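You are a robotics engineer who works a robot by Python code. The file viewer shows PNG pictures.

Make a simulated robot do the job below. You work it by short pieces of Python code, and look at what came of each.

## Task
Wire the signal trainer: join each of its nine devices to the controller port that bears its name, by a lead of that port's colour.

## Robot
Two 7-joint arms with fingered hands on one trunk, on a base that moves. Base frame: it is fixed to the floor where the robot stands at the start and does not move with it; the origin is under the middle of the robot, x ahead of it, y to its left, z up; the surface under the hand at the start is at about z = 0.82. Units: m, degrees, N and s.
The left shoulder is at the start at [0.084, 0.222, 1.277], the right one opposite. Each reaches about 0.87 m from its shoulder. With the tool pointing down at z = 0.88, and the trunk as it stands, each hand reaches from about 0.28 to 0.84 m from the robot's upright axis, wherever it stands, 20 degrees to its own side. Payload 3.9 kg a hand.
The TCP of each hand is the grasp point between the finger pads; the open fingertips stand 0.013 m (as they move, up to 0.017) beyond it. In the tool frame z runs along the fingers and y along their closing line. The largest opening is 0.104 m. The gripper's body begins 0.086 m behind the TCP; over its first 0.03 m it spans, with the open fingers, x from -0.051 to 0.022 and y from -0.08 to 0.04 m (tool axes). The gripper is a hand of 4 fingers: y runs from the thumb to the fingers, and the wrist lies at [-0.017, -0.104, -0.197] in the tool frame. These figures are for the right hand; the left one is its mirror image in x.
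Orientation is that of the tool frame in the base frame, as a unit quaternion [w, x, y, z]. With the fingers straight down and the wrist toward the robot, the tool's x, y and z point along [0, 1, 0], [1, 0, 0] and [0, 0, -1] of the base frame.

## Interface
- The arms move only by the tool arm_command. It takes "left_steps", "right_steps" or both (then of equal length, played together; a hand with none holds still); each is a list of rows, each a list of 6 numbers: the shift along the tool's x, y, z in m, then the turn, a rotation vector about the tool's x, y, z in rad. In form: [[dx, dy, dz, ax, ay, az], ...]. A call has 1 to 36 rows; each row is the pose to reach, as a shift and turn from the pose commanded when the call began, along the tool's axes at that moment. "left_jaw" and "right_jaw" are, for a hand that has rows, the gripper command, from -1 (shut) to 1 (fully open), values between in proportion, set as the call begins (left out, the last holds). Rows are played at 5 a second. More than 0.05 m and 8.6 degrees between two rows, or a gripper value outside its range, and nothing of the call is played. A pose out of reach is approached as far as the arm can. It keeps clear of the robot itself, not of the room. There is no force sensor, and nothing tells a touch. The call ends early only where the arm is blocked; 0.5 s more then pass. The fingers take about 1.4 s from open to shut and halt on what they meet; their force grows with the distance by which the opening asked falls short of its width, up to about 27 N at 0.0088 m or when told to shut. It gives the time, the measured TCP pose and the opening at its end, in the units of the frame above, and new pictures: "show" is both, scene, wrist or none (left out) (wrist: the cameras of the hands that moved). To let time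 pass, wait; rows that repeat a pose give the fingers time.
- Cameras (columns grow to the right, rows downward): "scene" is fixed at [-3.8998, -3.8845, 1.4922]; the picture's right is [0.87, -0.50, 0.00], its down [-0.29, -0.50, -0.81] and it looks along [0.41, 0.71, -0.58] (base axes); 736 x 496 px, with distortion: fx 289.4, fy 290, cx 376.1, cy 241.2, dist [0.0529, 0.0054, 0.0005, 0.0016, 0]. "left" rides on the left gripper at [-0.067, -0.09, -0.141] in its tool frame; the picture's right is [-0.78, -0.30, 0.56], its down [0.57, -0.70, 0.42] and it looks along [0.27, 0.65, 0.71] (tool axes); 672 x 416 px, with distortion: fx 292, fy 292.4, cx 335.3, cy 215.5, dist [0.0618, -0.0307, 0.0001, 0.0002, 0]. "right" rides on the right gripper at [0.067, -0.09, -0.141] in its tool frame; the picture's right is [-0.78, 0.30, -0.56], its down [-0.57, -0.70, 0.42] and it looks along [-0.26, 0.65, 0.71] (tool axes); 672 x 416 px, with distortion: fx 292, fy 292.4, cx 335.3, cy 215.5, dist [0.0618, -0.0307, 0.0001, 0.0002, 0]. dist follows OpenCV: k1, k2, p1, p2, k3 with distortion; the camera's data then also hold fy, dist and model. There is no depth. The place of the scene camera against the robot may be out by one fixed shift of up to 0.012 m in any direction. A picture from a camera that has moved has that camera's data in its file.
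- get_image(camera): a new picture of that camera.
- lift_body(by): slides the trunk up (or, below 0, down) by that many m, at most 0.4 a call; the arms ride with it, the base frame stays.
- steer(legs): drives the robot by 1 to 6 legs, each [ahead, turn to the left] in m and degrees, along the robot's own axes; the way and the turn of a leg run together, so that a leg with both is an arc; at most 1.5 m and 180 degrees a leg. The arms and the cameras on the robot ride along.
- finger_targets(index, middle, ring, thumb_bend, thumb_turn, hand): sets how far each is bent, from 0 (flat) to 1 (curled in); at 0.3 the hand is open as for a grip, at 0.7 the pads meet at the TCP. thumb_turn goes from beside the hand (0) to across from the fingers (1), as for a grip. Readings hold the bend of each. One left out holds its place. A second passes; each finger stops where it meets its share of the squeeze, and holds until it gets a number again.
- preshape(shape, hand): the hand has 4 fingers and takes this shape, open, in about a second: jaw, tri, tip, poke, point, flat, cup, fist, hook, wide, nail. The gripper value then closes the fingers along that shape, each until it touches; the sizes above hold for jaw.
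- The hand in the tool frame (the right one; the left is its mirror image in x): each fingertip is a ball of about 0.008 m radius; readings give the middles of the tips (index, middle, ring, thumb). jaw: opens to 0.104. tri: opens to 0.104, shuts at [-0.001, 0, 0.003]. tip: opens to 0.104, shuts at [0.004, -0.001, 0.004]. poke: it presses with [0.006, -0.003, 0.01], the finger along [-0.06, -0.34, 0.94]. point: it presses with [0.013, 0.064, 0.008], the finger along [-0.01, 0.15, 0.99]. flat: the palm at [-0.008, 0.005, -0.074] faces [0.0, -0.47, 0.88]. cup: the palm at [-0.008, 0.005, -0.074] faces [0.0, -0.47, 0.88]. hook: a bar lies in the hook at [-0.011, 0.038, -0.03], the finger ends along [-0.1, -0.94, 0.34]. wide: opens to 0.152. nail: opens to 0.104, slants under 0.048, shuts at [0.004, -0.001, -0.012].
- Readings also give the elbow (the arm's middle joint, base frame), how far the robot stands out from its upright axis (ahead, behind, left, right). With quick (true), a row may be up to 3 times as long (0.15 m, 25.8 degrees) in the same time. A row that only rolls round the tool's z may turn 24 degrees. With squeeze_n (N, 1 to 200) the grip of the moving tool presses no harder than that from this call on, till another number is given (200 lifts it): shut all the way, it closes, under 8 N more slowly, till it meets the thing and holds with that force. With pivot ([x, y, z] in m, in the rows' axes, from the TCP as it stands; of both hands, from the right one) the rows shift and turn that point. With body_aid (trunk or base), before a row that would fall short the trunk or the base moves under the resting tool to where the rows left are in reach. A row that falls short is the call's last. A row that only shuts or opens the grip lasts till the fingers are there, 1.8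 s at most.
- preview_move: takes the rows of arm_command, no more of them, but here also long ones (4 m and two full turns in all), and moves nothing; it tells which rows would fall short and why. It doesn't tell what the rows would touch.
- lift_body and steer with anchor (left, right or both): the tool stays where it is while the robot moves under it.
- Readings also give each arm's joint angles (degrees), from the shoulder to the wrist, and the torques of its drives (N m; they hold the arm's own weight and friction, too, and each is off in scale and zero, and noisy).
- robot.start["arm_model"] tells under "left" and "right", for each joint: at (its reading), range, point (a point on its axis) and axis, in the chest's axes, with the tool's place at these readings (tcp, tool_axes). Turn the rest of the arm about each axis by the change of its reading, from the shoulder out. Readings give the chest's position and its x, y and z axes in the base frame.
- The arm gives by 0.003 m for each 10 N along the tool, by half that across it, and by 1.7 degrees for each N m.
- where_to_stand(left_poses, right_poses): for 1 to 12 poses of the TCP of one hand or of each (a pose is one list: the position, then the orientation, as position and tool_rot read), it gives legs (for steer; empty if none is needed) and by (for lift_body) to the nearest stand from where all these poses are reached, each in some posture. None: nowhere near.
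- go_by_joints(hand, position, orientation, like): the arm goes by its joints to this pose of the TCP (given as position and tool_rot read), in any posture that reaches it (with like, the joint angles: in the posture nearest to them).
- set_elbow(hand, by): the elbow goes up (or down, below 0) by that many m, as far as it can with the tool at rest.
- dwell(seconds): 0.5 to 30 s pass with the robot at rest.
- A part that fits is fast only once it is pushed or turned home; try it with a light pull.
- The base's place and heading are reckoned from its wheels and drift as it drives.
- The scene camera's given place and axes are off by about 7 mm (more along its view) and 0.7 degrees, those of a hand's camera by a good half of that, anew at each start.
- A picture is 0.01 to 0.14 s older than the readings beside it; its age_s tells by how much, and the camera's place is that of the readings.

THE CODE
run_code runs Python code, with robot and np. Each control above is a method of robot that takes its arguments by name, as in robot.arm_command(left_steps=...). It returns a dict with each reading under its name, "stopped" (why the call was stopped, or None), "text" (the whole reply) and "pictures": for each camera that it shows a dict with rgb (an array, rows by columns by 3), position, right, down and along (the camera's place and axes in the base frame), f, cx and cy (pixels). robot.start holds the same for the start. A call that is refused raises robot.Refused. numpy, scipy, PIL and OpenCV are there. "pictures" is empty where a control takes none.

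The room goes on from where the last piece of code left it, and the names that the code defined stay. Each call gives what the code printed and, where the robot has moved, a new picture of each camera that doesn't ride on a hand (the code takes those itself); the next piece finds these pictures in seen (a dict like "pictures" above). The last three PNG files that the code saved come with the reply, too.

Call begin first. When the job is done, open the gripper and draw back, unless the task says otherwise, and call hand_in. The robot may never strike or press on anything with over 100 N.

Request:
begin()

```text
The code runs in /workdir/runs/start0.
time: 0.0
left_position: [0.5837, 0.1665, 1.1586]
left_tool_rot: [0.0, 0.707, 0.707, 0.0]
left_width: 0.1038
left_shape: jaw
left_bend: [0.3, 0.3, 0.3, 0.3, 0.98]
left_fingertips: [[-0.0119, 0.0592, 0.0028], [0.0109, 0.0599, 0.0047], [0.0342, 0.0599, 0.001], [-0.0004, -0.0599, 0.0011]]
left_joint angles: [41.6, 39.3, -21.6, 119.5, 35.7, -105.0, 45.9]
left_joint torques: [13.45, 5.07, 7.44, 2.96, -1.08, 0.8, -0.02]
left_elbow: [0.2874, 0.3706, 1.1313]
right_position: [0.4848, -0.2952, 1.2105]
right_tool_rot: [0.0, 0.707, 0.707, -0.001]
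right_width: 0.1035
right_shape: jaw
right_bend: [0.3, 0.3, 0.3, 0.3, 0.98]
right_fingertips: [[0.012, 0.0591, 0.0029], [-0.0112, 0.0602, 0.0044], [-0.0357, 0.059, -0.0004], [-0.0002, -0.06, 0.0019]]
right_joint angles: [25.9, 48.4, 8.7, 135.6, 52.4, -115.0, 36.1]
right_joint torques: [11.85, 7.33, 4.25, 1.7, -0.82, 0.65, 0.0]
right_elbow: [0.2106, -0.4313, 1.1197]
trunk travel left (down, up): [-0.725, 0.215]
robot x, y, heading: [0.0021, -0.0001, -0.1]
stands out: [0.66, 0.235, 0.447, 0.51]
chest position: [0.0003, 0.0007, 1.2723]
chest axes: [[1.0, 0.0, -0.0002], [0.0, 1.0, 0.0], [0.0002, 0.0, 1.0]]
at 0 s; pictures: scene
```

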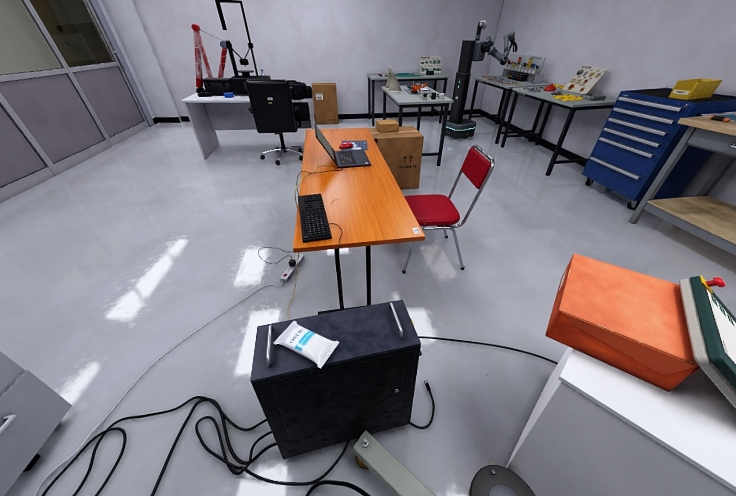

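```python
from PIL import Image
import cv2, json
print({k:v for k,v in robot.start.items() if k not in ('pictures','text')})
def save(p,name,s=1):
    im=Image.fromarray(p['rgb'])
    if s!=1: im=im.resize((int(im.width*s),int(im.height*s)),Image.LANCZOS)
    im.save(name)
L=robot.get_image(camera='left'); R=robot.get_image(camera='right')
print(L.keys(), L['text'])
print({k:v for k,v in L['pictures']['left'].items() if k!='rgb'})
save(L['pictures']['left'],'l.png',2); save(R['pictures']['right'],'r.png',2)
s=robot.start['pictures']['scene']['rgb']
Image.fromarray(s[0:180,400:680]).resize((1120,720),Image.LANCZOS).save('s.png')
```

```text
{'stopped': None, 'time': 0.0, 'left_position': [0.5837, 0.1665, 1.1586], 'left_tool_rot': [0.0, 0.707, 0.707, 0.0], 'left_width': 0.1038, 'left_shape': 'jaw', 'left_bend': [0.3, 0.3, 0.3, 0.3, 0.98], 'left_fingertips': [[-0.0119, 0.0592, 0.0028], [0.0109, 0.0599, 0.0047], [0.0342, 0.0599, 0.001], [-0.0004, -0.0599, 0.0011]], 'left_joint angles': [41.6, 39.3, -21.6, 119.5, 35.7, -105.0, 45.9], 'left_joint torques': [13.45, 5.07, 7.44, 2.96, -1.08, 0.8, -0.02], 'left_elbow': [0.2874, 0.3706, 1.1313], 'right_position': [0.4848, -0.2952, 1.2105], 'right_tool_rot': [0.0, 0.707, 0.707, -0.001], 'right_width': 0.1035, 'right_shape': 'jaw', 'right_bend': [0.3, 0.3, 0.3, 0.3, 0.98], 'right_fingertips': [[0.012, 0.0591, 0.0029], [-0.0112, 0.0602, 0.0044], [-0.0357, 0.059, -0.0004], [-0.0002, -0.06, 0.0019]], 'right_joint angles': [25.9, 48.4, 8.7, 135.6, 52.4, -115.0, 36.1], 'right_joint torques': [11.85, 7.33, 4.25, 1.7, -0.82, 0.65, 0.0], 'right_elbow': [0.2106, -0.4313, 1.1197], 'trunk travel left (down, up)': [-0.725, 0.215], 'robot x, y, heading': [0.0021, -0.0001, -0.1], 'stands out': [0.66, 0.235, 0.447, 0.51], 'chest position': [0.0003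, 0.0007, 1.2723], 'chest axes': [[1.0, 0.0, -0.0002], [0.0, 1.0, 0.0], [0.0002, 0.0, 1.0]], 'arm_model': {'left': {'at': [41.63, 39.35, -21.58, 119.49, 35.74, -104.96, 45.91], 'range': [[-66.0, 170.0], [-23.0, 147.0], [-147.0, 147.0], [2.0, 144.0], [-164.0, 164.0], [-115.0, 115.0], [-172.0, 172.0]], 'point': [[0.0698, 0.1536, 0.0001], [0.0834, 0.2216, 0.005], [0.1368, 0.2706, -0.0427], [0.2848, 0.3707, -0.1423], [0.354, 0.3027, -0.0843], [0.4779, 0.1848, 0.0838], [0.511, 0.1849, 0.0399]], 'axis': [[0.0001, -0.9554, -0.2955], [0.7474, -0.1963, 0.6347], [-0.6153, -0.5649, 0.5498], [-0.0418, -0.6731, -0.7383], [-0.3823, 0.6935, -0.6106], [-0.5732, -0.6963, -0.432], [-0.6016, -0.0004, 0.7988]], 'slides': [False, False, False, False, False, False, False], 'tcp': [0.5823, 0.1681, -0.1127], 'tool_axes': [[-0.0008, 1.0, -0.0001], [1.0, 0.0008, -0.0003], [-0.0003, -0.0001, -1.0]]}, 'right': {'at': [25.94, 48.44, 8.73, 135.6, 52.4, -115.02, 36.11], 'range': [[-66.0, 170.0], [-23.0, 147.0], [-147.0, 147.0], [2.0, 144.0], [-164.0, 164.0], [-115.0, 115.0], [-172.0, 172.0]], 'point': [[0.0698, -0.1535, 0.0001], [0.0788, -0.2224, 0.0021], [0.1112, -0.2851, -0.0483], [0.2124, -0.4307, -0.1505], [0.2744, -0.387, -0.0666], [0.3799, -0.313, 0.1356], [0.413, -0.313, 0.0916]], 'axis': [[-0.0001, -0.9553, 0.2956], [-0.8992, -0.1293, -0.418], [0.374, -0.7229, -0.581], [-0.3609, -0.6905, 0.6268], [0.3304, 0.5339, 0.7783], [0.4707, -0.808, 0.3544], [0.6015, 0.0001, -0.7989]], 'slides': [False, False, False, False, False, False, False], 'tcp': [0.4843, -0.2962, -0.061], 'tool_axes': [[0.0001, 1.0, 0.0002], [1.0, -0.0001, -0.0004], [-0.0004, 0.0002, -1.0]]}}}
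dict_keys(['stopped', 'text', 'taken', 'pictures']) taken
{'position': array([0.4923, 0.1015, 1.3011]), 'right': array([-0.2965, -0.7762, -0.5566]), 'down': array([-0.7016,  0.5724, -0.4245]), 'along': array([ 0.648 ,  0.2647, -0.7142]), 'f': 292.0, 'cx': 335.3, 'cy': 215.5, 'fy': 292.4, 'dist': array([ 0.0618, -0.0307,  0.0001,  0.0002,  0.    ]), 'model': 'radial', 'age_s': 0.022}
at 0 s; pictures: l.png, r.png, s.png
```

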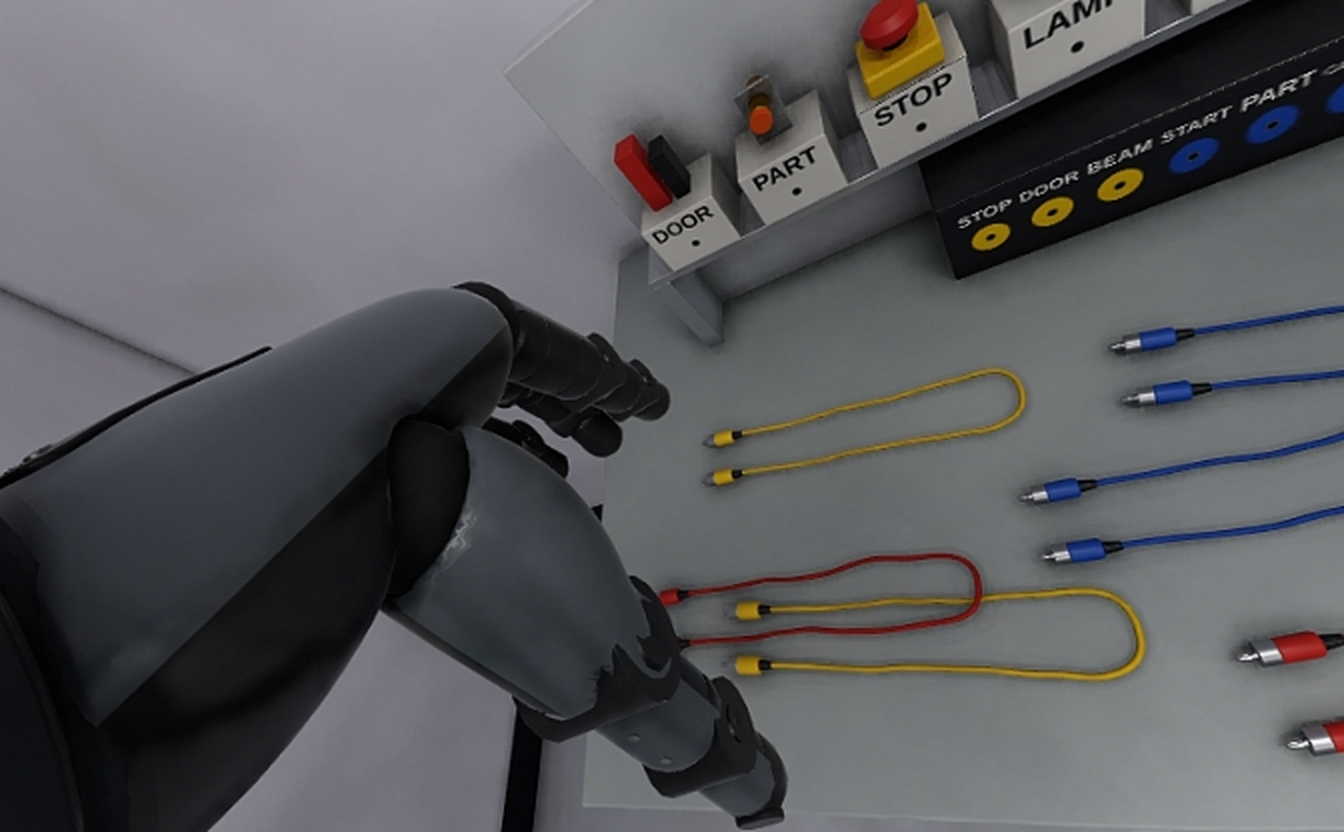

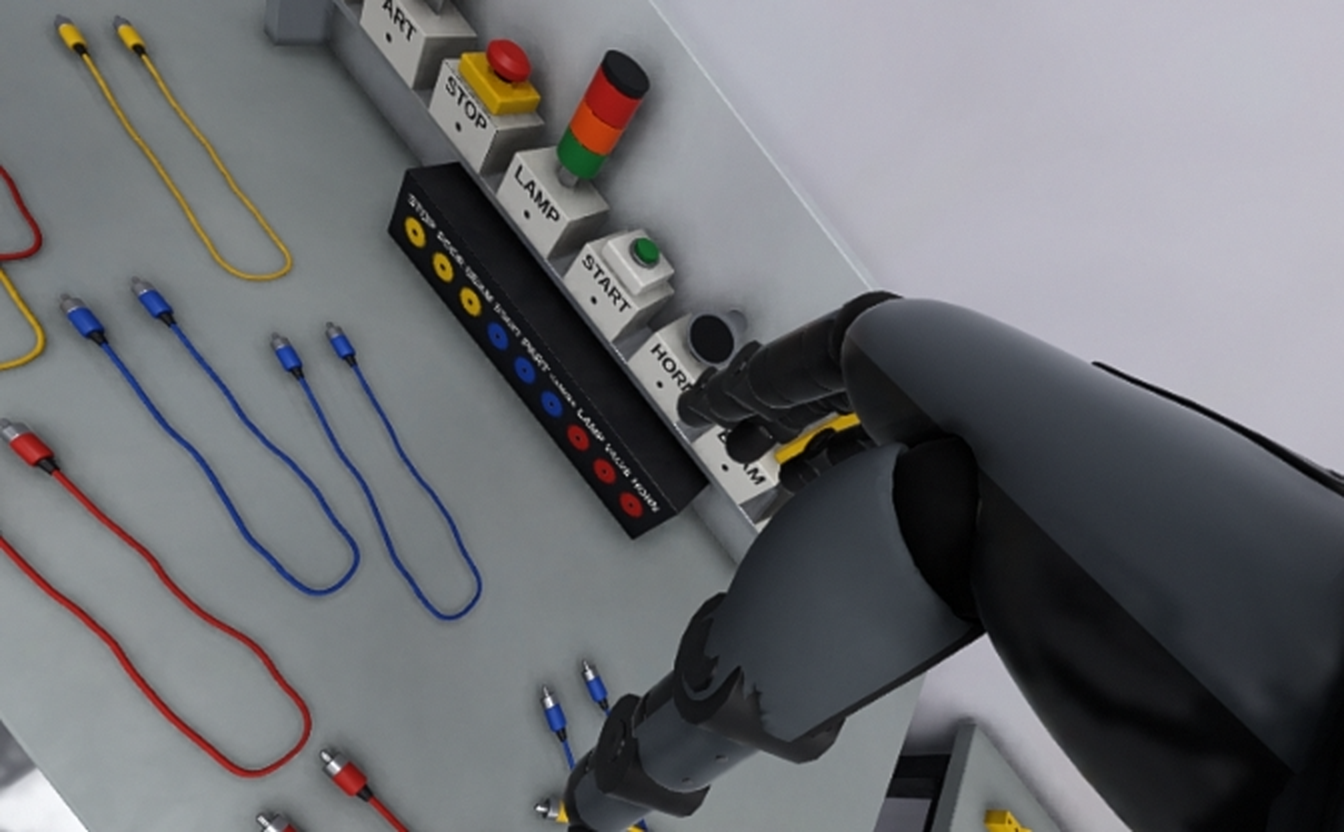

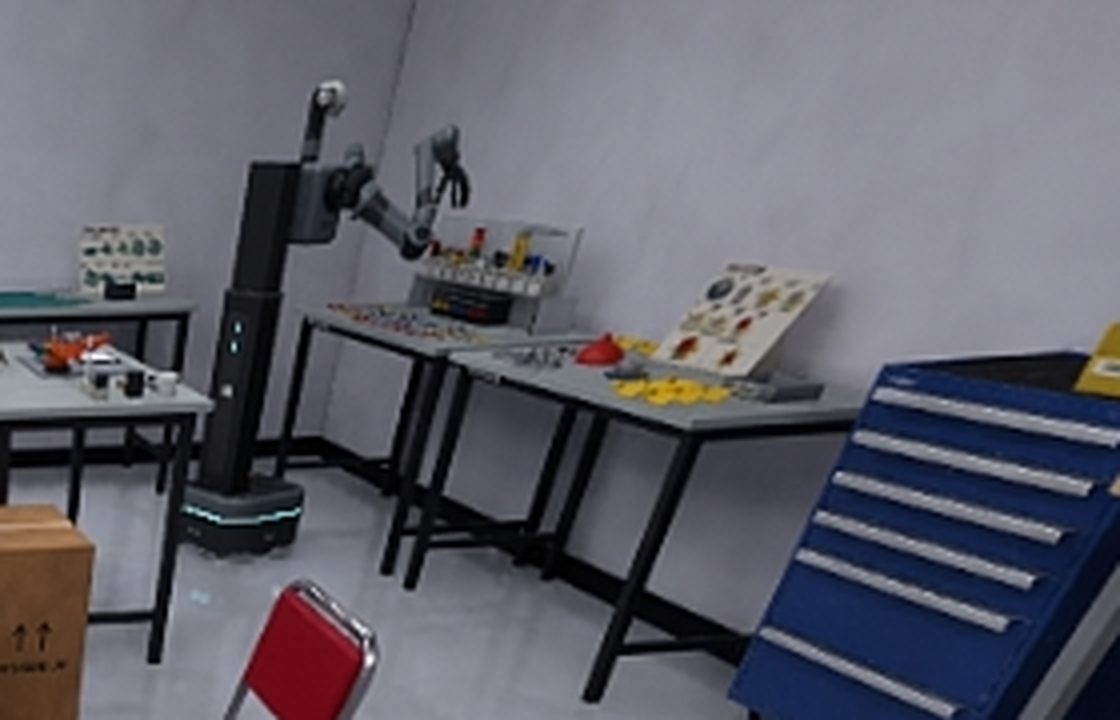

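```python
import time
from scipy.spatial.transform import Rotation as Rot, Slerp
np.set_printoptions(precision=4,suppress=True,linewidth=160)
ST=dict(robot.start)
def upd(r):
    global ST
    for k,v in r.items():
        if k not in('pictures','text'): ST[k]=v
    return r
def q2R(q): return Rot.from_quat([q[1],q[2],q[3],q[0]]).as_matrix()
def R2q(R):
    q=Rot.from_matrix(R).as_quat(); return [float(q[3]),float(q[0]),float(q[1]),float(q[2])]
def pose(h): return np.array(ST[h+'_position'],float), q2R(ST[h+'_tool_rot'])
def KD(p): return np.array([[p['f'],0,p['cx']],[0,p['fy'],p['cy']],[0,0,1.]]), np.array(p['dist'],float)
def camR(p): return np.array([p['right'],p['down'],p['along']]).T
def proj(p,X):
    X=np.asarray(X,float); sh=X.shape
    Y=(X.reshape(-1,3)-p['position'])@camR(p)
    z=Y[:,2]; x=Y[:,0]/z; y=Y[:,1]/z
    k1,k2,p1,p2,k3=p['dist']; r2=x*x+y*y
    d=1+k1*r2+k2*r2*r2+k3*r2**3
    xd=x*d+2*p1*x*y+p2*(r2+2*x*x); yd=y*d+p1*(r2+2*y*y)+2*p2*x*y
    uv=np.stack([p['f']*xd+p['cx'],p['fy']*yd+p['cy']],1)
    uv[(z<=0.005)|(r2>2.6)]=-1e4
    return uv.reshape(sh[:-1]+(2,))
def ray(p,uv):
    K,D=KD(p)
    n=cv2.undistortPointsIter(np.array(uv,float).reshape(1,1,2),K,D,None,None,(cv2.TERM_CRITERIA_COUNT,50,0)).ravel()
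    d=camR(p)@np.array([n[0],n[1],1.]); return np.array(p['position']),d/np.linalg.norm(d)
def onplane(p,uv,val=0.82,ax=2):
    o,d=ray(p,uv); return o+d*(val-o[ax])/d[ax]
def tri(obs):
    A=np.zeros((3,3));b=np.zeros(3)
    for p,uv in obs:
        o,d=ray(p,uv); M=np.eye(3)-np.outer(d,d); A+=M;b+=M@o
    X=np.linalg.solve(A,b)
    return X,[proj(p,X)-np.array(uv) for p,uv in obs]
def ortho(p,x0,x1,y0,y1,z=0.82,res=0.001,grid=0.05):
    xs=np.arange(x1,x0,-res); ys=np.arange(y1,y0,-res)
    X=np.stack(list(np.meshgrid(xs,ys,indexing='ij'))+[np.full((len(xs),len(ys)),z)],-1)
    uv=proj(p,X).astype(np.float32)
    im=cv2.remap(p['rgb'],uv[...,0],uv[...,1],cv2.INTER_CUBIC)
    if grid: drawgrid(im,x0,x1,y0,y1,res,grid)
    return im
def drawgrid(im,x0,x1,y0,y1,res,grid):
    for x in np.arange(np.ceil(x0/grid)*grid,x1,grid):
        r=int(round((x1-x)/res)); cv2.line(im,(0,r),(12,r),(255,255,0),1); cv2.putText(im,'%.2f'%x,(14,r+4),0,0.4,(255,255,0),1)
        for y in np.arange(np.ceil(y0/grid)*grid,y1,grid):
            cv2.drawMarker(im,(int(round((y1-y)/res)),r),(0,255,255),cv2.MARKER_CROSS,5,1)
    for y in np.arange(np.ceil(y0/grid)*grid,y1,grid):
        c=int(round((y1-y)/res)); cv2.line(im,(c,0),(c,8),(255,255,0),1); cv2.putText(im,'%.2f'%y,(c-14,20),0,0.4,(255,255,0),1)
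def sv(a,name): Image.fromarray(a).save(name)
def pic(h):
    return robot.get_image(camera=h)['pictures'][h]
pl=L['pictures']['left']; pr=R['pictures']['right']
sv(ortho(pl,0.25,1.15,-0.7,0.7),'ol.png'); sv(ortho(pr,0.25,1.15,-0.7,0.7),'or.png')
for n,a,b in [('stop port',(991,236),(414,231)),('stop dev',(921,127),(458,126)),('lamp dev',(1077,46),(527,214)),('part dev',(796,191),(389,37)),('part port',(1273,124),(524,370))]:
    print(n,tri([(pl,(np.array(a)+.5)/2-.5),(pr,(np.array(b)+.5)/2-.5)]))
```

```text
stop port (array([ 0.8529, -0.0691,  0.8617]), [array([0.1898, 0.3282]), array([ 0.231 , -0.2194])])
stop dev (array([ 0.8947, -0.0594,  0.967 ]), [array([0.1114, 0.1984]), array([ 0.1296, -0.1425])])
lamp dev (array([ 0.8589, -0.1539,  0.9665]), [array([0.0917, 0.1268]), array([ 0.0786, -0.0851])])
part dev (array([0.9326, 0.0347, 0.9667]), [array([0.2278, 0.3959]), array([ 0.2652, -0.3392])])
part port (array([ 0.7893, -0.2354,  0.8595]), [array([0.1047, 0.0929]), array([ 0.0582, -0.0622])])
at 0 s; pictures: ol.png, or.png
```

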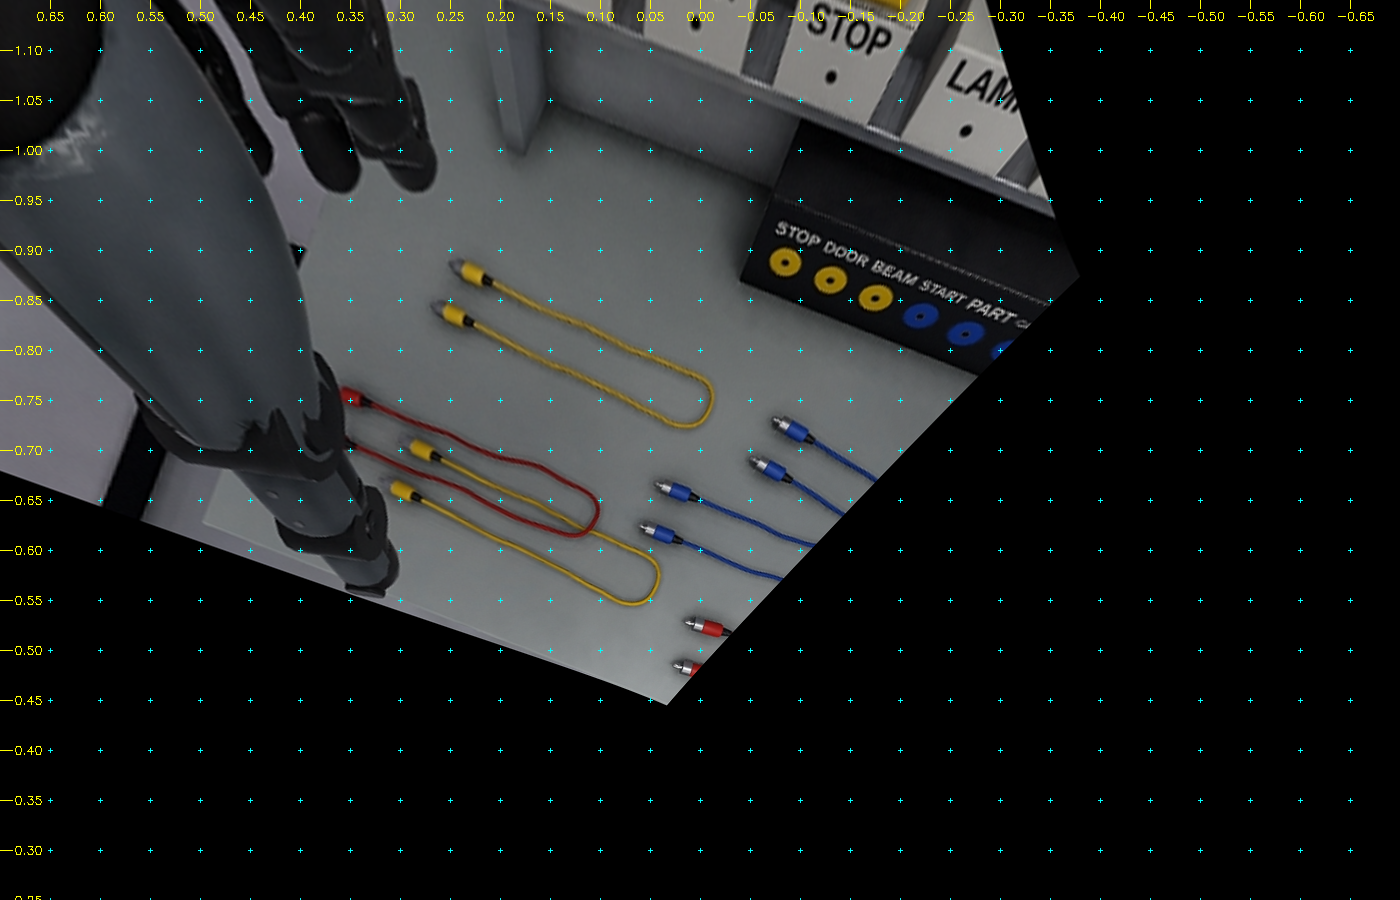

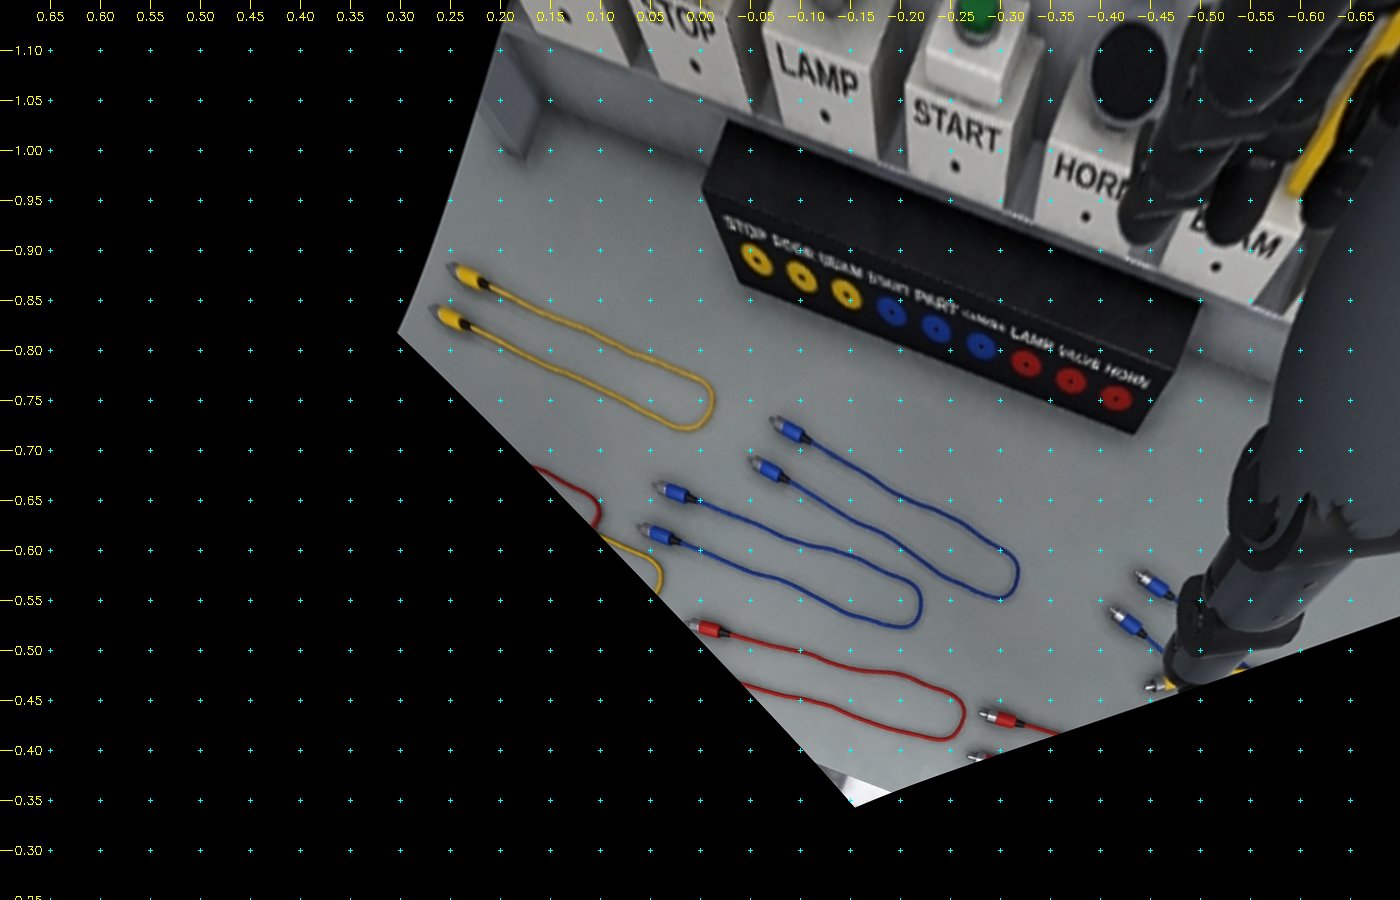

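```python
AM=robot.start['arm_model']
def rotax(a,t):
    a=np.asarray(a,float); a=a/np.linalg.norm(a); K=np.array([[0,-a[2],a[1]],[a[2],0,-a[0]],[-a[1],a[0],0]])
    return np.eye(3)+np.sin(t)*K+(1-np.cos(t))*K@K
def fk(h,q,full=False):
    m=AM[h]; R=np.eye(3); t=np.zeros(3); pts=[];axs=[]
    for i in range(7):
        p=np.array(m['point'][i]); a=np.array(m['axis'][i])
        pts.append(R@p+t); axs.append(R@a)
        Ri=rotax(a,np.radians(q[i]-m['at'][i])); t=t+R@(p-Ri@p); R=R@Ri
    P=R@np.array(m['tcp'])+t; Rt=R@np.array(m['tool_axes']).T
    return (P,Rt,np.array(pts),np.array(axs)) if full else (P,Rt)
def chest(): return np.array(ST['chest position']),np.array(ST['chest axes']).T
t0=time.time()
r=upd(robot.steer(legs=[[0,-21.3]])); print(r['text']); print(time.time()-t0)
pl1=pic('left'); pr1=pic('right')
save(pl1,'l.png',2); save(pr1,'r.png',2)
```

```text
time: 2.0
left_position: [0.6049, -0.0549, 1.1598]
left_tool_rot: [0.0, 0.824, 0.566, 0.0]
left_width: 0.1038
left_shape: jaw
left_bend: [0.3, 0.3, 0.3, 0.3, 0.98]
left_fingertips: [[-0.0119, 0.0592, 0.0028], [0.0109, 0.0599, 0.0047], [0.0342, 0.0599, 0.001], [-0.0004, -0.0599, 0.0011]]
left_joint angles: [41.7, 39.3, -21.6, 119.4, 35.7, -105.0, 45.9]
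left_joint torques: [13.0, 5.35, 7.36, 2.82, -1.14, 0.86, -0.05]
left_elbow: [0.3998, 0.2435, 1.1293]
right_position: [0.3455, -0.4521, 1.2098]
right_tool_rot: [-0.001, 0.826, 0.564, 0.0]
right_width: 0.1035
right_shape: jaw
right_bend: [0.3, 0.3, 0.3, 0.3, 0.98]
right_fingertips: [[0.012, 0.0591, 0.0029], [-0.0112, 0.0602, 0.0044], [-0.0342, 0.0596, -0.0004], [-0.0002, -0.06, 0.0019]]
right_joint angles: [26.0, 48.5, 8.7, 135.5, 52.4, -115.0, 36.1]
right_joint torques: [11.85, 7.7, 4.5, 1.98, -0.79, 0.63, -0.05]
right_elbow: [0.0432, -0.4771, 1.1232]
trunk travel left (down, up): [-0.725, 0.215]
robot x, y, heading: [-0.0029, 0.0043, -21.2]
stands out: [0.66, 0.243, 0.446, 0.511]
chest position: [-0.0003, -0.0012, 1.2714]
chest axes: [[0.9327, -0.3606, -0.0001], [0.3606, 0.9327, 0.0007], [-0.0002, -0.0007, 1.0]]
3.037789821624756
at 2 s; pictures: scene, l.png, r.png
```

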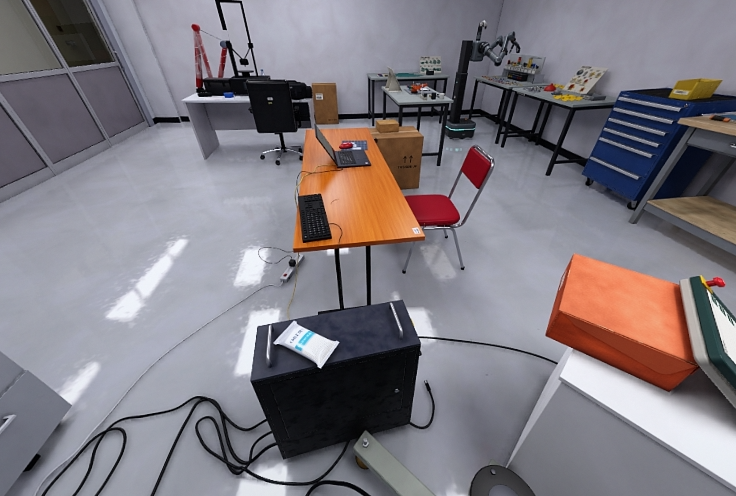

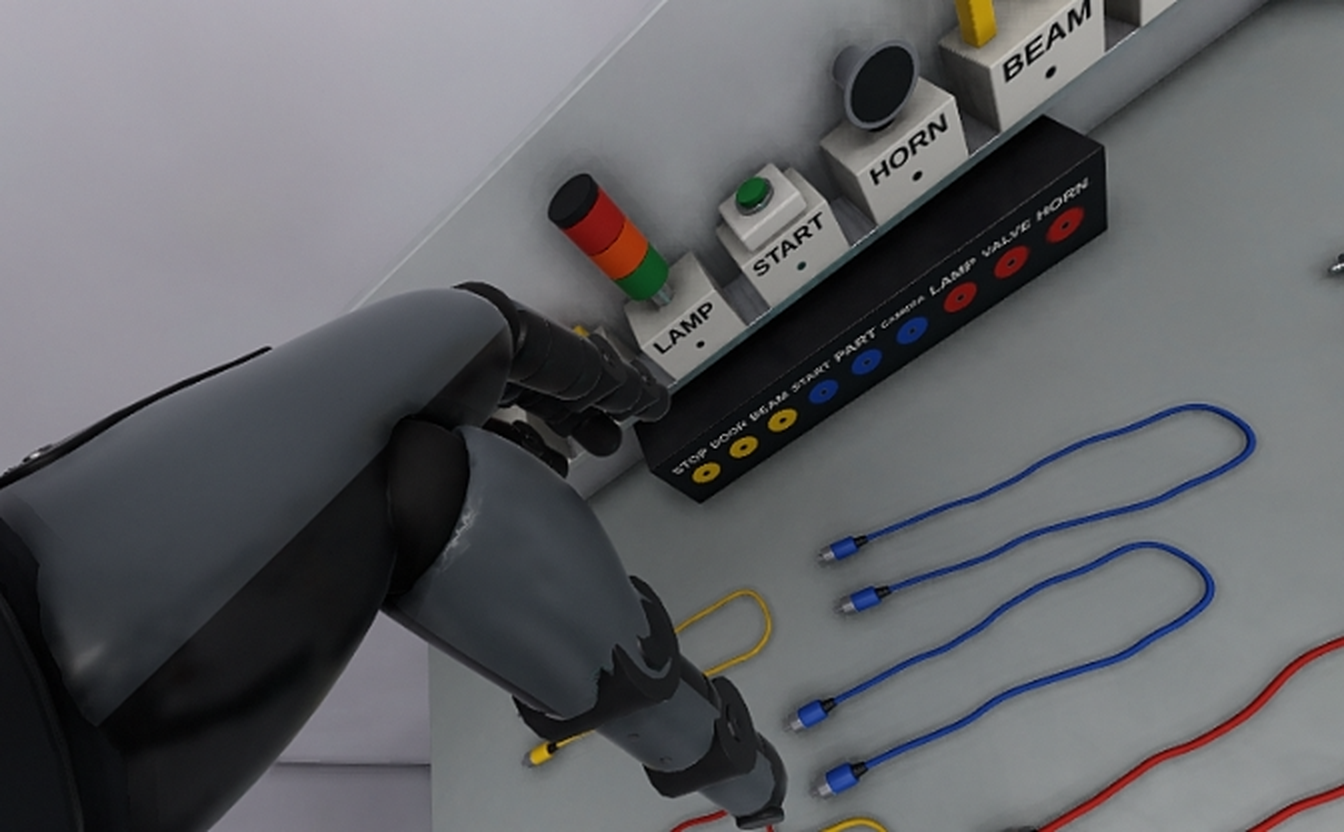

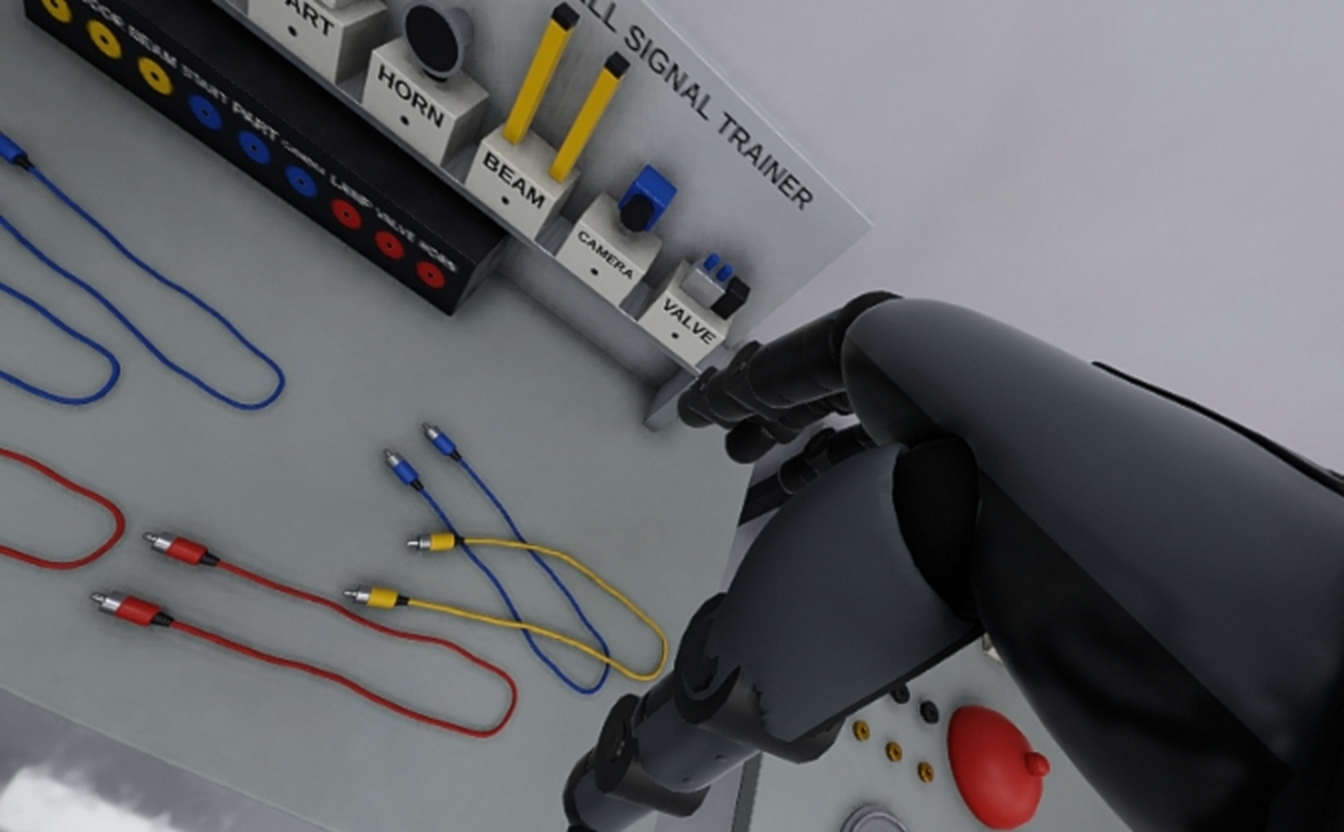

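```python
RT=rotax([0,0,1],np.radians(21.3))  # base -> table frame
def pose(h): return RT@np.array(ST[h+'_position'],float), RT@q2R(ST[h+'_tool_rot'])
def chest(): return RT@np.array(ST['chest position']),RT@np.array(ST['chest axes']).T
def toT(p):
    p=dict(p)
    for k in('position','right','down','along'): p[k]=RT@np.array(p[k])
    U,_,Vt=np.linalg.svd(camR(p)); M=U@Vt
    p['right'],p['down'],p['along']=M.T
    return p
def pic(h):
    p=toT(robot.get_image(camera=h)['pictures'][h]); p['h']=h; p['tcp']=pose(h); return p
ps=[toT(x) for x in (pl,pr,pl1,pr1)]
ims=[ortho(p,0.35,0.95,-0.6,0.75,grid=0) for p in ps]
m=ims[0].copy(); m[:,520:]=ims[1][:,520:]; m[:,850:]=ims[3][:,850:]
drawgrid(m,0.35,0.95,-0.6,0.75,0.001,0.05); sv(m,'m.png')
for sh in ['tri','tip','nail']:
    r=upd(robot.preshape(shape=sh,hand='right')); print(sh,r['right_bend'],r['right_fingertips'],r['right_width'])
    for j in [0,-0.5,-0.75,-1]:
        r=upd(robot.arm_command(right_steps=[[0]*6],right_jaw=j)); print('  ',j,r['right_bend'],r['right_fingertips'],r['right_width'])
        if j==-0.75: save(pic('right'),sh+'.png',1)
    r=upd(robot.arm_command(right_steps=[[0]*6],right_jaw=1))
Image.fromarray(np.vstack([np.hstack([np.array(Image.open(s+'.png')) for s in ['tri','tip']]),np.hstack([np.array(Image.open('nail.png'))]*2)])).save('sh.png')
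sv(m,'m.png')
```

```text
tri [0.3, 0.3, 0.92, 0.3, 0.98] [[0.012, 0.0591, 0.0029], [-0.0112, 0.0602, 0.0044], [-0.0304, -0.008, -0.0488], [-0.0002, -0.06, 0.0019]] 0.1035
   0 [0.5, 0.5, 0.95, 0.51, 1.0] [[0.0102, 0.0326, 0.0039], [-0.0121, 0.0337, 0.0033], [-0.0305, -0.0068, -0.0538], [-0.0002, -0.0352, 0.0029]] 0.0522
   -0.5 [0.59, 0.59, 0.95, 0.61, 1.0] [[0.0089, 0.0207, 0.0045], [-0.0102, 0.0207, 0.0036], [-0.0305, -0.0068, -0.0538], [-0.0004, -0.0219, 0.0034]] 0.0242
   -0.75 [0.65, 0.65, 0.95, 0.65, 1.0] [[0.0076, 0.0136, 0.004], [-0.0111, 0.0144, 0.0028], [-0.0305, -0.0068, -0.0538], [0.0009, -0.0154, 0.0037]] 0.0124
   -1 [0.71, 0.72, 0.97, 0.7, 1.0] [[0.0076, 0.004, 0.0036], [-0.0105, 0.0024, 0.0022], [-0.0294, -0.007, -0.0565], [-0.001, -0.003, 0.0018]] 0.0
tip [0.33, 0.9, 0.95, 0.36, 0.98] [[0.0127, 0.0578, 0.0031], [-0.0117, -0.0024, -0.0405], [-0.0299, -0.0069, -0.0532], [0.0, -0.0594, 0.0007]] 0.09
   0 [0.51, 0.93, 0.95, 0.51, 1.0] [[0.0099, 0.032, 0.0046], [-0.0115, -0.0034, -0.0456], [-0.0299, -0.0069, -0.0532], [-0.0002, -0.0348, 0.0028]] 0.0502
   -0.5 [0.61, 0.93, 0.95, 0.61, 1.0] [[0.0081, 0.0192, 0.0033], [-0.0109, -0.0032, -0.0462], [-0.0299, -0.0069, -0.0532], [0.0006, -0.021, 0.0027]] 0.0243
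   -0.75 [0.66, 0.93, 0.95, 0.66, 1.0] [[0.0075, 0.0126, 0.004], [-0.0109, -0.0032, -0.0462], [-0.0299, -0.0069, -0.0532], [0.0011, -0.0146, 0.0033]] 0.0113
   -1 [0.72, 0.95, 0.97, 0.7, 1.0] [[0.0073, 0.0, 0.0036], [-0.0114, -0.0026, -0.0475], [-0.0304, -0.0068, -0.0565], [-0.0039, -0.0001, 0.0003]] 0.0001
nail [0.31, 0.93, 0.95, 0.34, 0.98] [[0.0117, 0.0582, 0.0036], [-0.0113, -0.0041, -0.0456], [-0.031, -0.0068, -0.0541], [0.0001, -0.0599, 0.0011]] 0.1039
   0 [0.59, 0.94, 0.95, 0.4, 1.0] [[0.0098, 0.0294, -0.0082], [-0.0117, -0.0026, -0.0477], [-0.031, -0.0068, -0.0541], [0.0005, -0.0318, -0.0088]] 0.0535
   -0.5 [0.71, 0.93, 0.95, 0.5, 1.0] [[0.0091, 0.02, -0.0123], [-0.0114, -0.0028, -0.0452], [-0.031, -0.0068, -0.0541], [-0.0005, -0.0213, -0.0127]] 0.0261
   -0.75 [0.74, 0.94, 0.95, 0.5, 1.0] [[0.008, 0.0116, -0.012], [-0.0114, -0.0033, -0.0473], [-0.031, -0.0068, -0.0541], [0.0011, -0.0146, -0.014]] 0.0136
   -1 [0.76, 0.93, 0.95, 0.55, 1.0] [[0.0073, 0.0042, -0.0104], [-0.0109, -0.0032, -0.0458], [-0.031, -0.0068, -0.0541], [0.0001, -0.0082, -0.0134]] 0.0
at 29 s; pictures: scene, nail.png, sh.png, m.png
```

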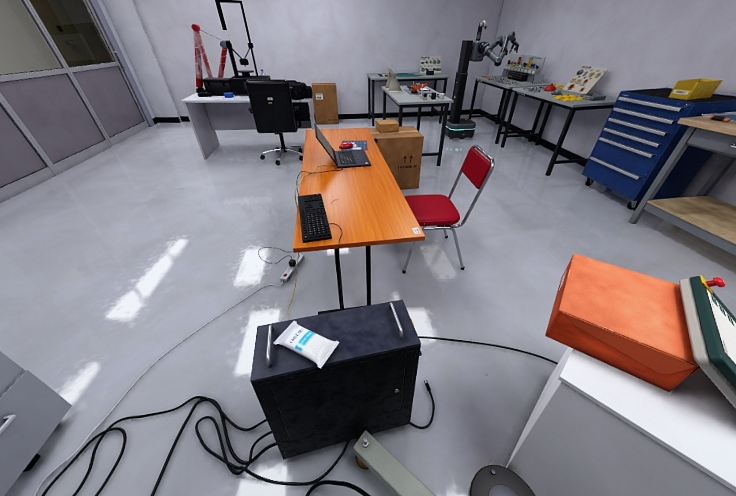

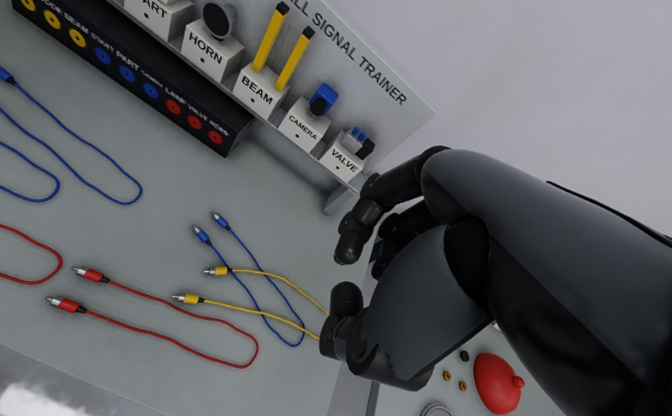

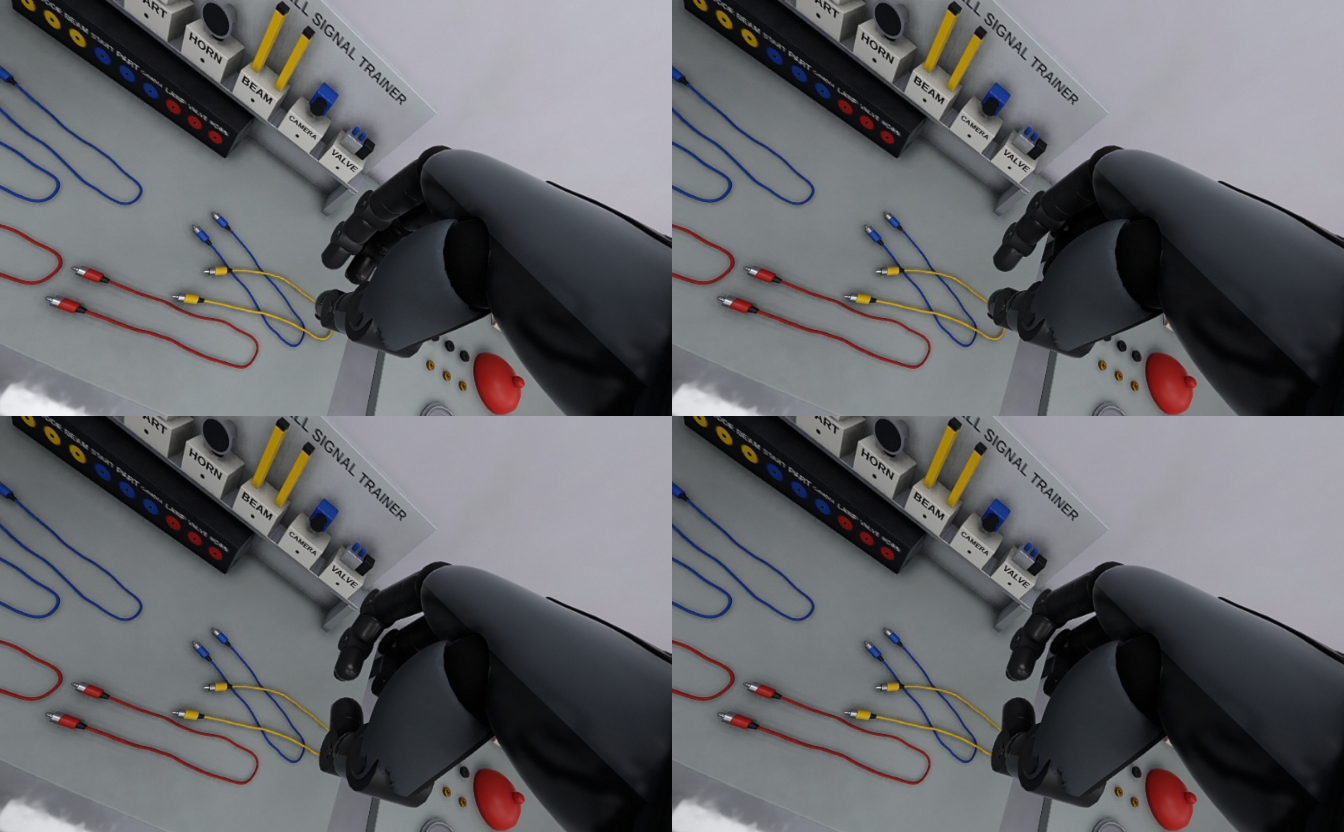

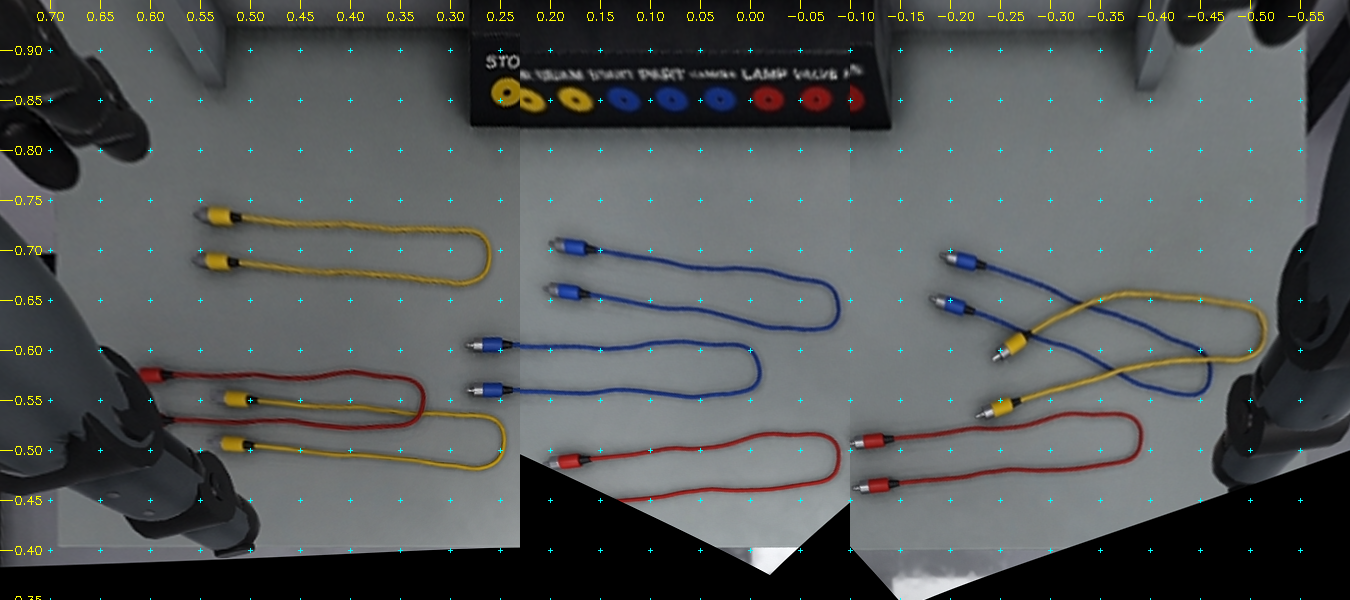

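```python
from scipy.optimize import least_squares
def Rx(d): return rotax([1,0,0],np.radians(d))
def Ry(d): return rotax([0,1,0],np.radians(d))
def Rz(d): return rotax([0,0,1],np.radians(d))
def Rg(th,psi=0,roll=0,h='right'):
    # plug axis (cos th,0,sin th) in tool frame -> horizontal direction psi ; roll about the plug axis
    B=np.array([[1,0,0],[0,-1,0],[0,0,-1.]]) if h=='right' else np.array([[-1,0,0],[0,1,0],[0,0,-1.]])
    return Rz(psi)@Rx(roll)@Ry(-th)@B
def ik(h,P,Rt,q0,C=None,mid=0.0):
    c,Rc=C if C is not None else chest()
    Pl=Rc.T@(P-c); Rl=Rc.T@Rt
    rg=np.array(AM[h]['range']); lo,hi=rg[:,0],rg[:,1]
    q=np.clip(np.array(q0,float),lo+1,hi-1)
    for it in range(80):
        p,R,pts,axs=fk(h,q,True)
        e=np.r_[Pl-p,0.3*Rot.from_matrix(Rl@R.T).as_rotvec()]
        J=np.vstack([np.cross(axs,p-pts).T,0.3*axs.T])
        s=(q-(lo+hi)/2)/((hi-lo)/2)
        W=np.diag(1/(1+20*np.abs(s)**8))
        Jp=W@J.T@np.linalg.inv(J@W@J.T+1e-4*np.eye(6))
        dq=Jp@e+(np.eye(7)-Jp@J)@(-mid*s**3)*(it<60)
        n=np.abs(dq).max()
        if n>0.3: dq*=0.3/n
        q=np.clip(q+np.degrees(dq),lo,hi)
        if mid==0 and np.linalg.norm(e)<1e-4: break
    return q,np.linalg.norm(e)
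q0=ST['right_joint angles']
print(chest(),pose('right'),Rg(30,0))
for th in (0,30):
  for roll in (0,30,60):
    for fw,cz in ((0.15,1.27),(0.2,1.4)):
      print('th',th,'roll',roll,'fw',fw,'cz',cz)
      for v,z,u in ((0.47,.967,.83),(0.245,.86,.795),(0.0,.86,.795),(-0.337,.967,.83)):
        q,e=ik('right',np.array([u,v,z]),Rg(th,0,roll),[40,30,0,80,0,-60,0],(np.array([fw,0.05,cz]),np.eye(3)),0.2)
        print('    ',v,np.round(q),round(e,4))
```

```text
(array([-0.0005, -0.0004,  1.2724]), array([[ 1.    , -0.0022,  0.0001],
       [ 0.0022,  1.    , -0.0001],
       [-0.0002,  0.    ,  1.    ]])) (array([ 0.4856, -0.2966,  1.2106]), array([[ 0.0009,  1.    ,  0.0017],
       [ 1.    , -0.0009, -0.0011],
       [-0.0011,  0.0017, -1.    ]])) [[ 0.866  0.     0.5  ]
 [ 0.    -1.     0.   ]
 [ 0.5    0.    -0.866]]
th 0 roll 0 fw 0.15 cz 1.27
     0.47 [101. -18. -97.  37.  92. -87. 165.] 0.267
     0.245 [  81.  -23. -105.   10.   86.  -93.  147.] 0.137
     0.0 [  77.   -8. -107.   21.   83.  -89.  138.] 0.0016
     -0.337 [ 58.  -2.  40.  44. -62. -87.  80.] 0.0
th 0 roll 0 fw 0.2 cz 1.4
     0.47 [  84.  -23. -101.   15.   86.  -93.  163.] 0.3224
     0.245 [  69.  -23. -116.   19.   87.  -84.  158.] 0.1406
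     0.0 [  67.   -9. -122.   26.   89.  -78.  149.] 0.0207
     -0.337 [ 37.   2.  15.  49. -41. -84.  91.] 0.0
th 0 roll 30 fw 0.15 cz 1.27
     0.47 [ 96. -15. -86.  28.  90. -71. 160.] 0.213
     0.245 [ 81. -23. -91.   9.  91. -73. 139.] 0.052
     0.0 [ 51.  13. -46.  59.  40. -93. 133.] 0.0
     -0.337 [ 75.   7.  82.  34. -68. -85.  65.] 0.0
th 0 roll 30 fw 0.2 cz 1.4
     0.47 [ 82. -23. -96.  19.  90. -64. 159.] 0.1914
     0.245 [  70.  -14. -106.   31.   89.  -61.  155.] 0.071
     0.0 [ 38.   1. -37.  46.  19. -80. 127.] 0.0
     -0.337 [ 52.   2.  54.  44. -38. -82.  67.] 0.0
th 0 roll 60 fw 0.15 cz 1.27
     0.47 [ 87. -15. -75.  28.  89. -51. 150.] 0.1377
     0.245 [ 73.  -8. -71.  23.  90. -57. 128.] 0.0125
     0.0 [ 44.  24. -40.  66.  65. -77. 121.] 0.0
     -0.337 [ 66.  43. -46.  21.  91. -88.  77.] 0.0083
th 0 roll 60 fw 0.2 cz 1.4
     0.47 [ 76. -23. -85.  13.  95. -44. 144.] 0.1472
     0.245 [ 59.  -8. -83.  30.  87. -43. 132.] 0.035
     0.0 [ 34.  13. -35.  54.  53. -67. 111.] 0.0
     -0.337 [ 54.  39. -44.  20.  91. -78.  71.] 0.005
th 30 roll 0 fw 0.15 cz 1.27
     0.47 [  94.  -23. -113.   18.   84.  -91.  165.] 0.2718
     0.245 [  75.  -23. -124.   10.   79.  -83.  166.] 0.124
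     0.0 [ 36. -10. -34.  51. -32. -91. 145.] 0.0
     -0.337 [ 28.   6.   6.  78. -34. -79. 100.] 0.0
th 30 roll 0 fw 0.2 cz 1.4
     0.47 [  80.  -23. -122.   19.   81.  -88.  166.] 0.3034
     0.245 [  60.  -23. -135.   11.   76.  -79.  167.] 0.1787
     0.0 [ 32. -14. -39.  30. -35. -77. 161.] 0.0
     -0.337 [ 14.   6.  -0.  74. -36. -67. 113.] 0.0
th 30 roll 30 fw 0.15 cz 1.27
     0.47 [  98.  -19. -109.   35.   89.  -65.  172.] 0.2129
     0.245 [  79.  -23. -113.   18.   82.  -61.  172.] 0.0321
     0.0 [ 25.  -6. -24.  73. -16. -82. 139.] 0.0
     -0.337 [ 34.   7.  21.  79.  -8. -87.  93.] 0.0
th 30 roll 30 fw 0.2 cz 1.4
     0.47 [  78.  -23. -117.    7.   84.  -62.  170.] 0.2662
     0.245 [  64.  -23. -127.   20.   77.  -53.  172.] 0.1522
     0.0 [ 15.  -9. -25.  61. -24. -64. 146.] 0.0
     -0.337 [ 16.  12.   8.  80.   2. -73. 102.] 0.0
th 30 roll 60 fw 0.15 cz 1.27
     0.47 [  89.  -23. -100.   11.   91.  -43.  167.] 0.148
     0.245 [ 41. -18. -32.  47.   5. -57. 162.] 0.0
     0.0 [ 19.  -2. -14.  84.  12. -72. 133.] 0.0
     -0.337 [ 75.   3.  97.  60. -41. -85.  62.] 0.0
th 30 roll 60 fw 0.2 cz 1.4
     0.47 [  73.  -23. -115.    4.   89.  -35.  172.] 0.1967
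     0.245 [ 45. -23. -48.  15.  12. -30. 172.] 0.0076
     0.0 [ 11.  -3. -18.  71.  11. -53. 130.] 0.0
     -0.337 [ 17.  27.   7.  72.  47. -73. 102.] 0.0
at 29 s; pictures: none, as the robot has not moved
```

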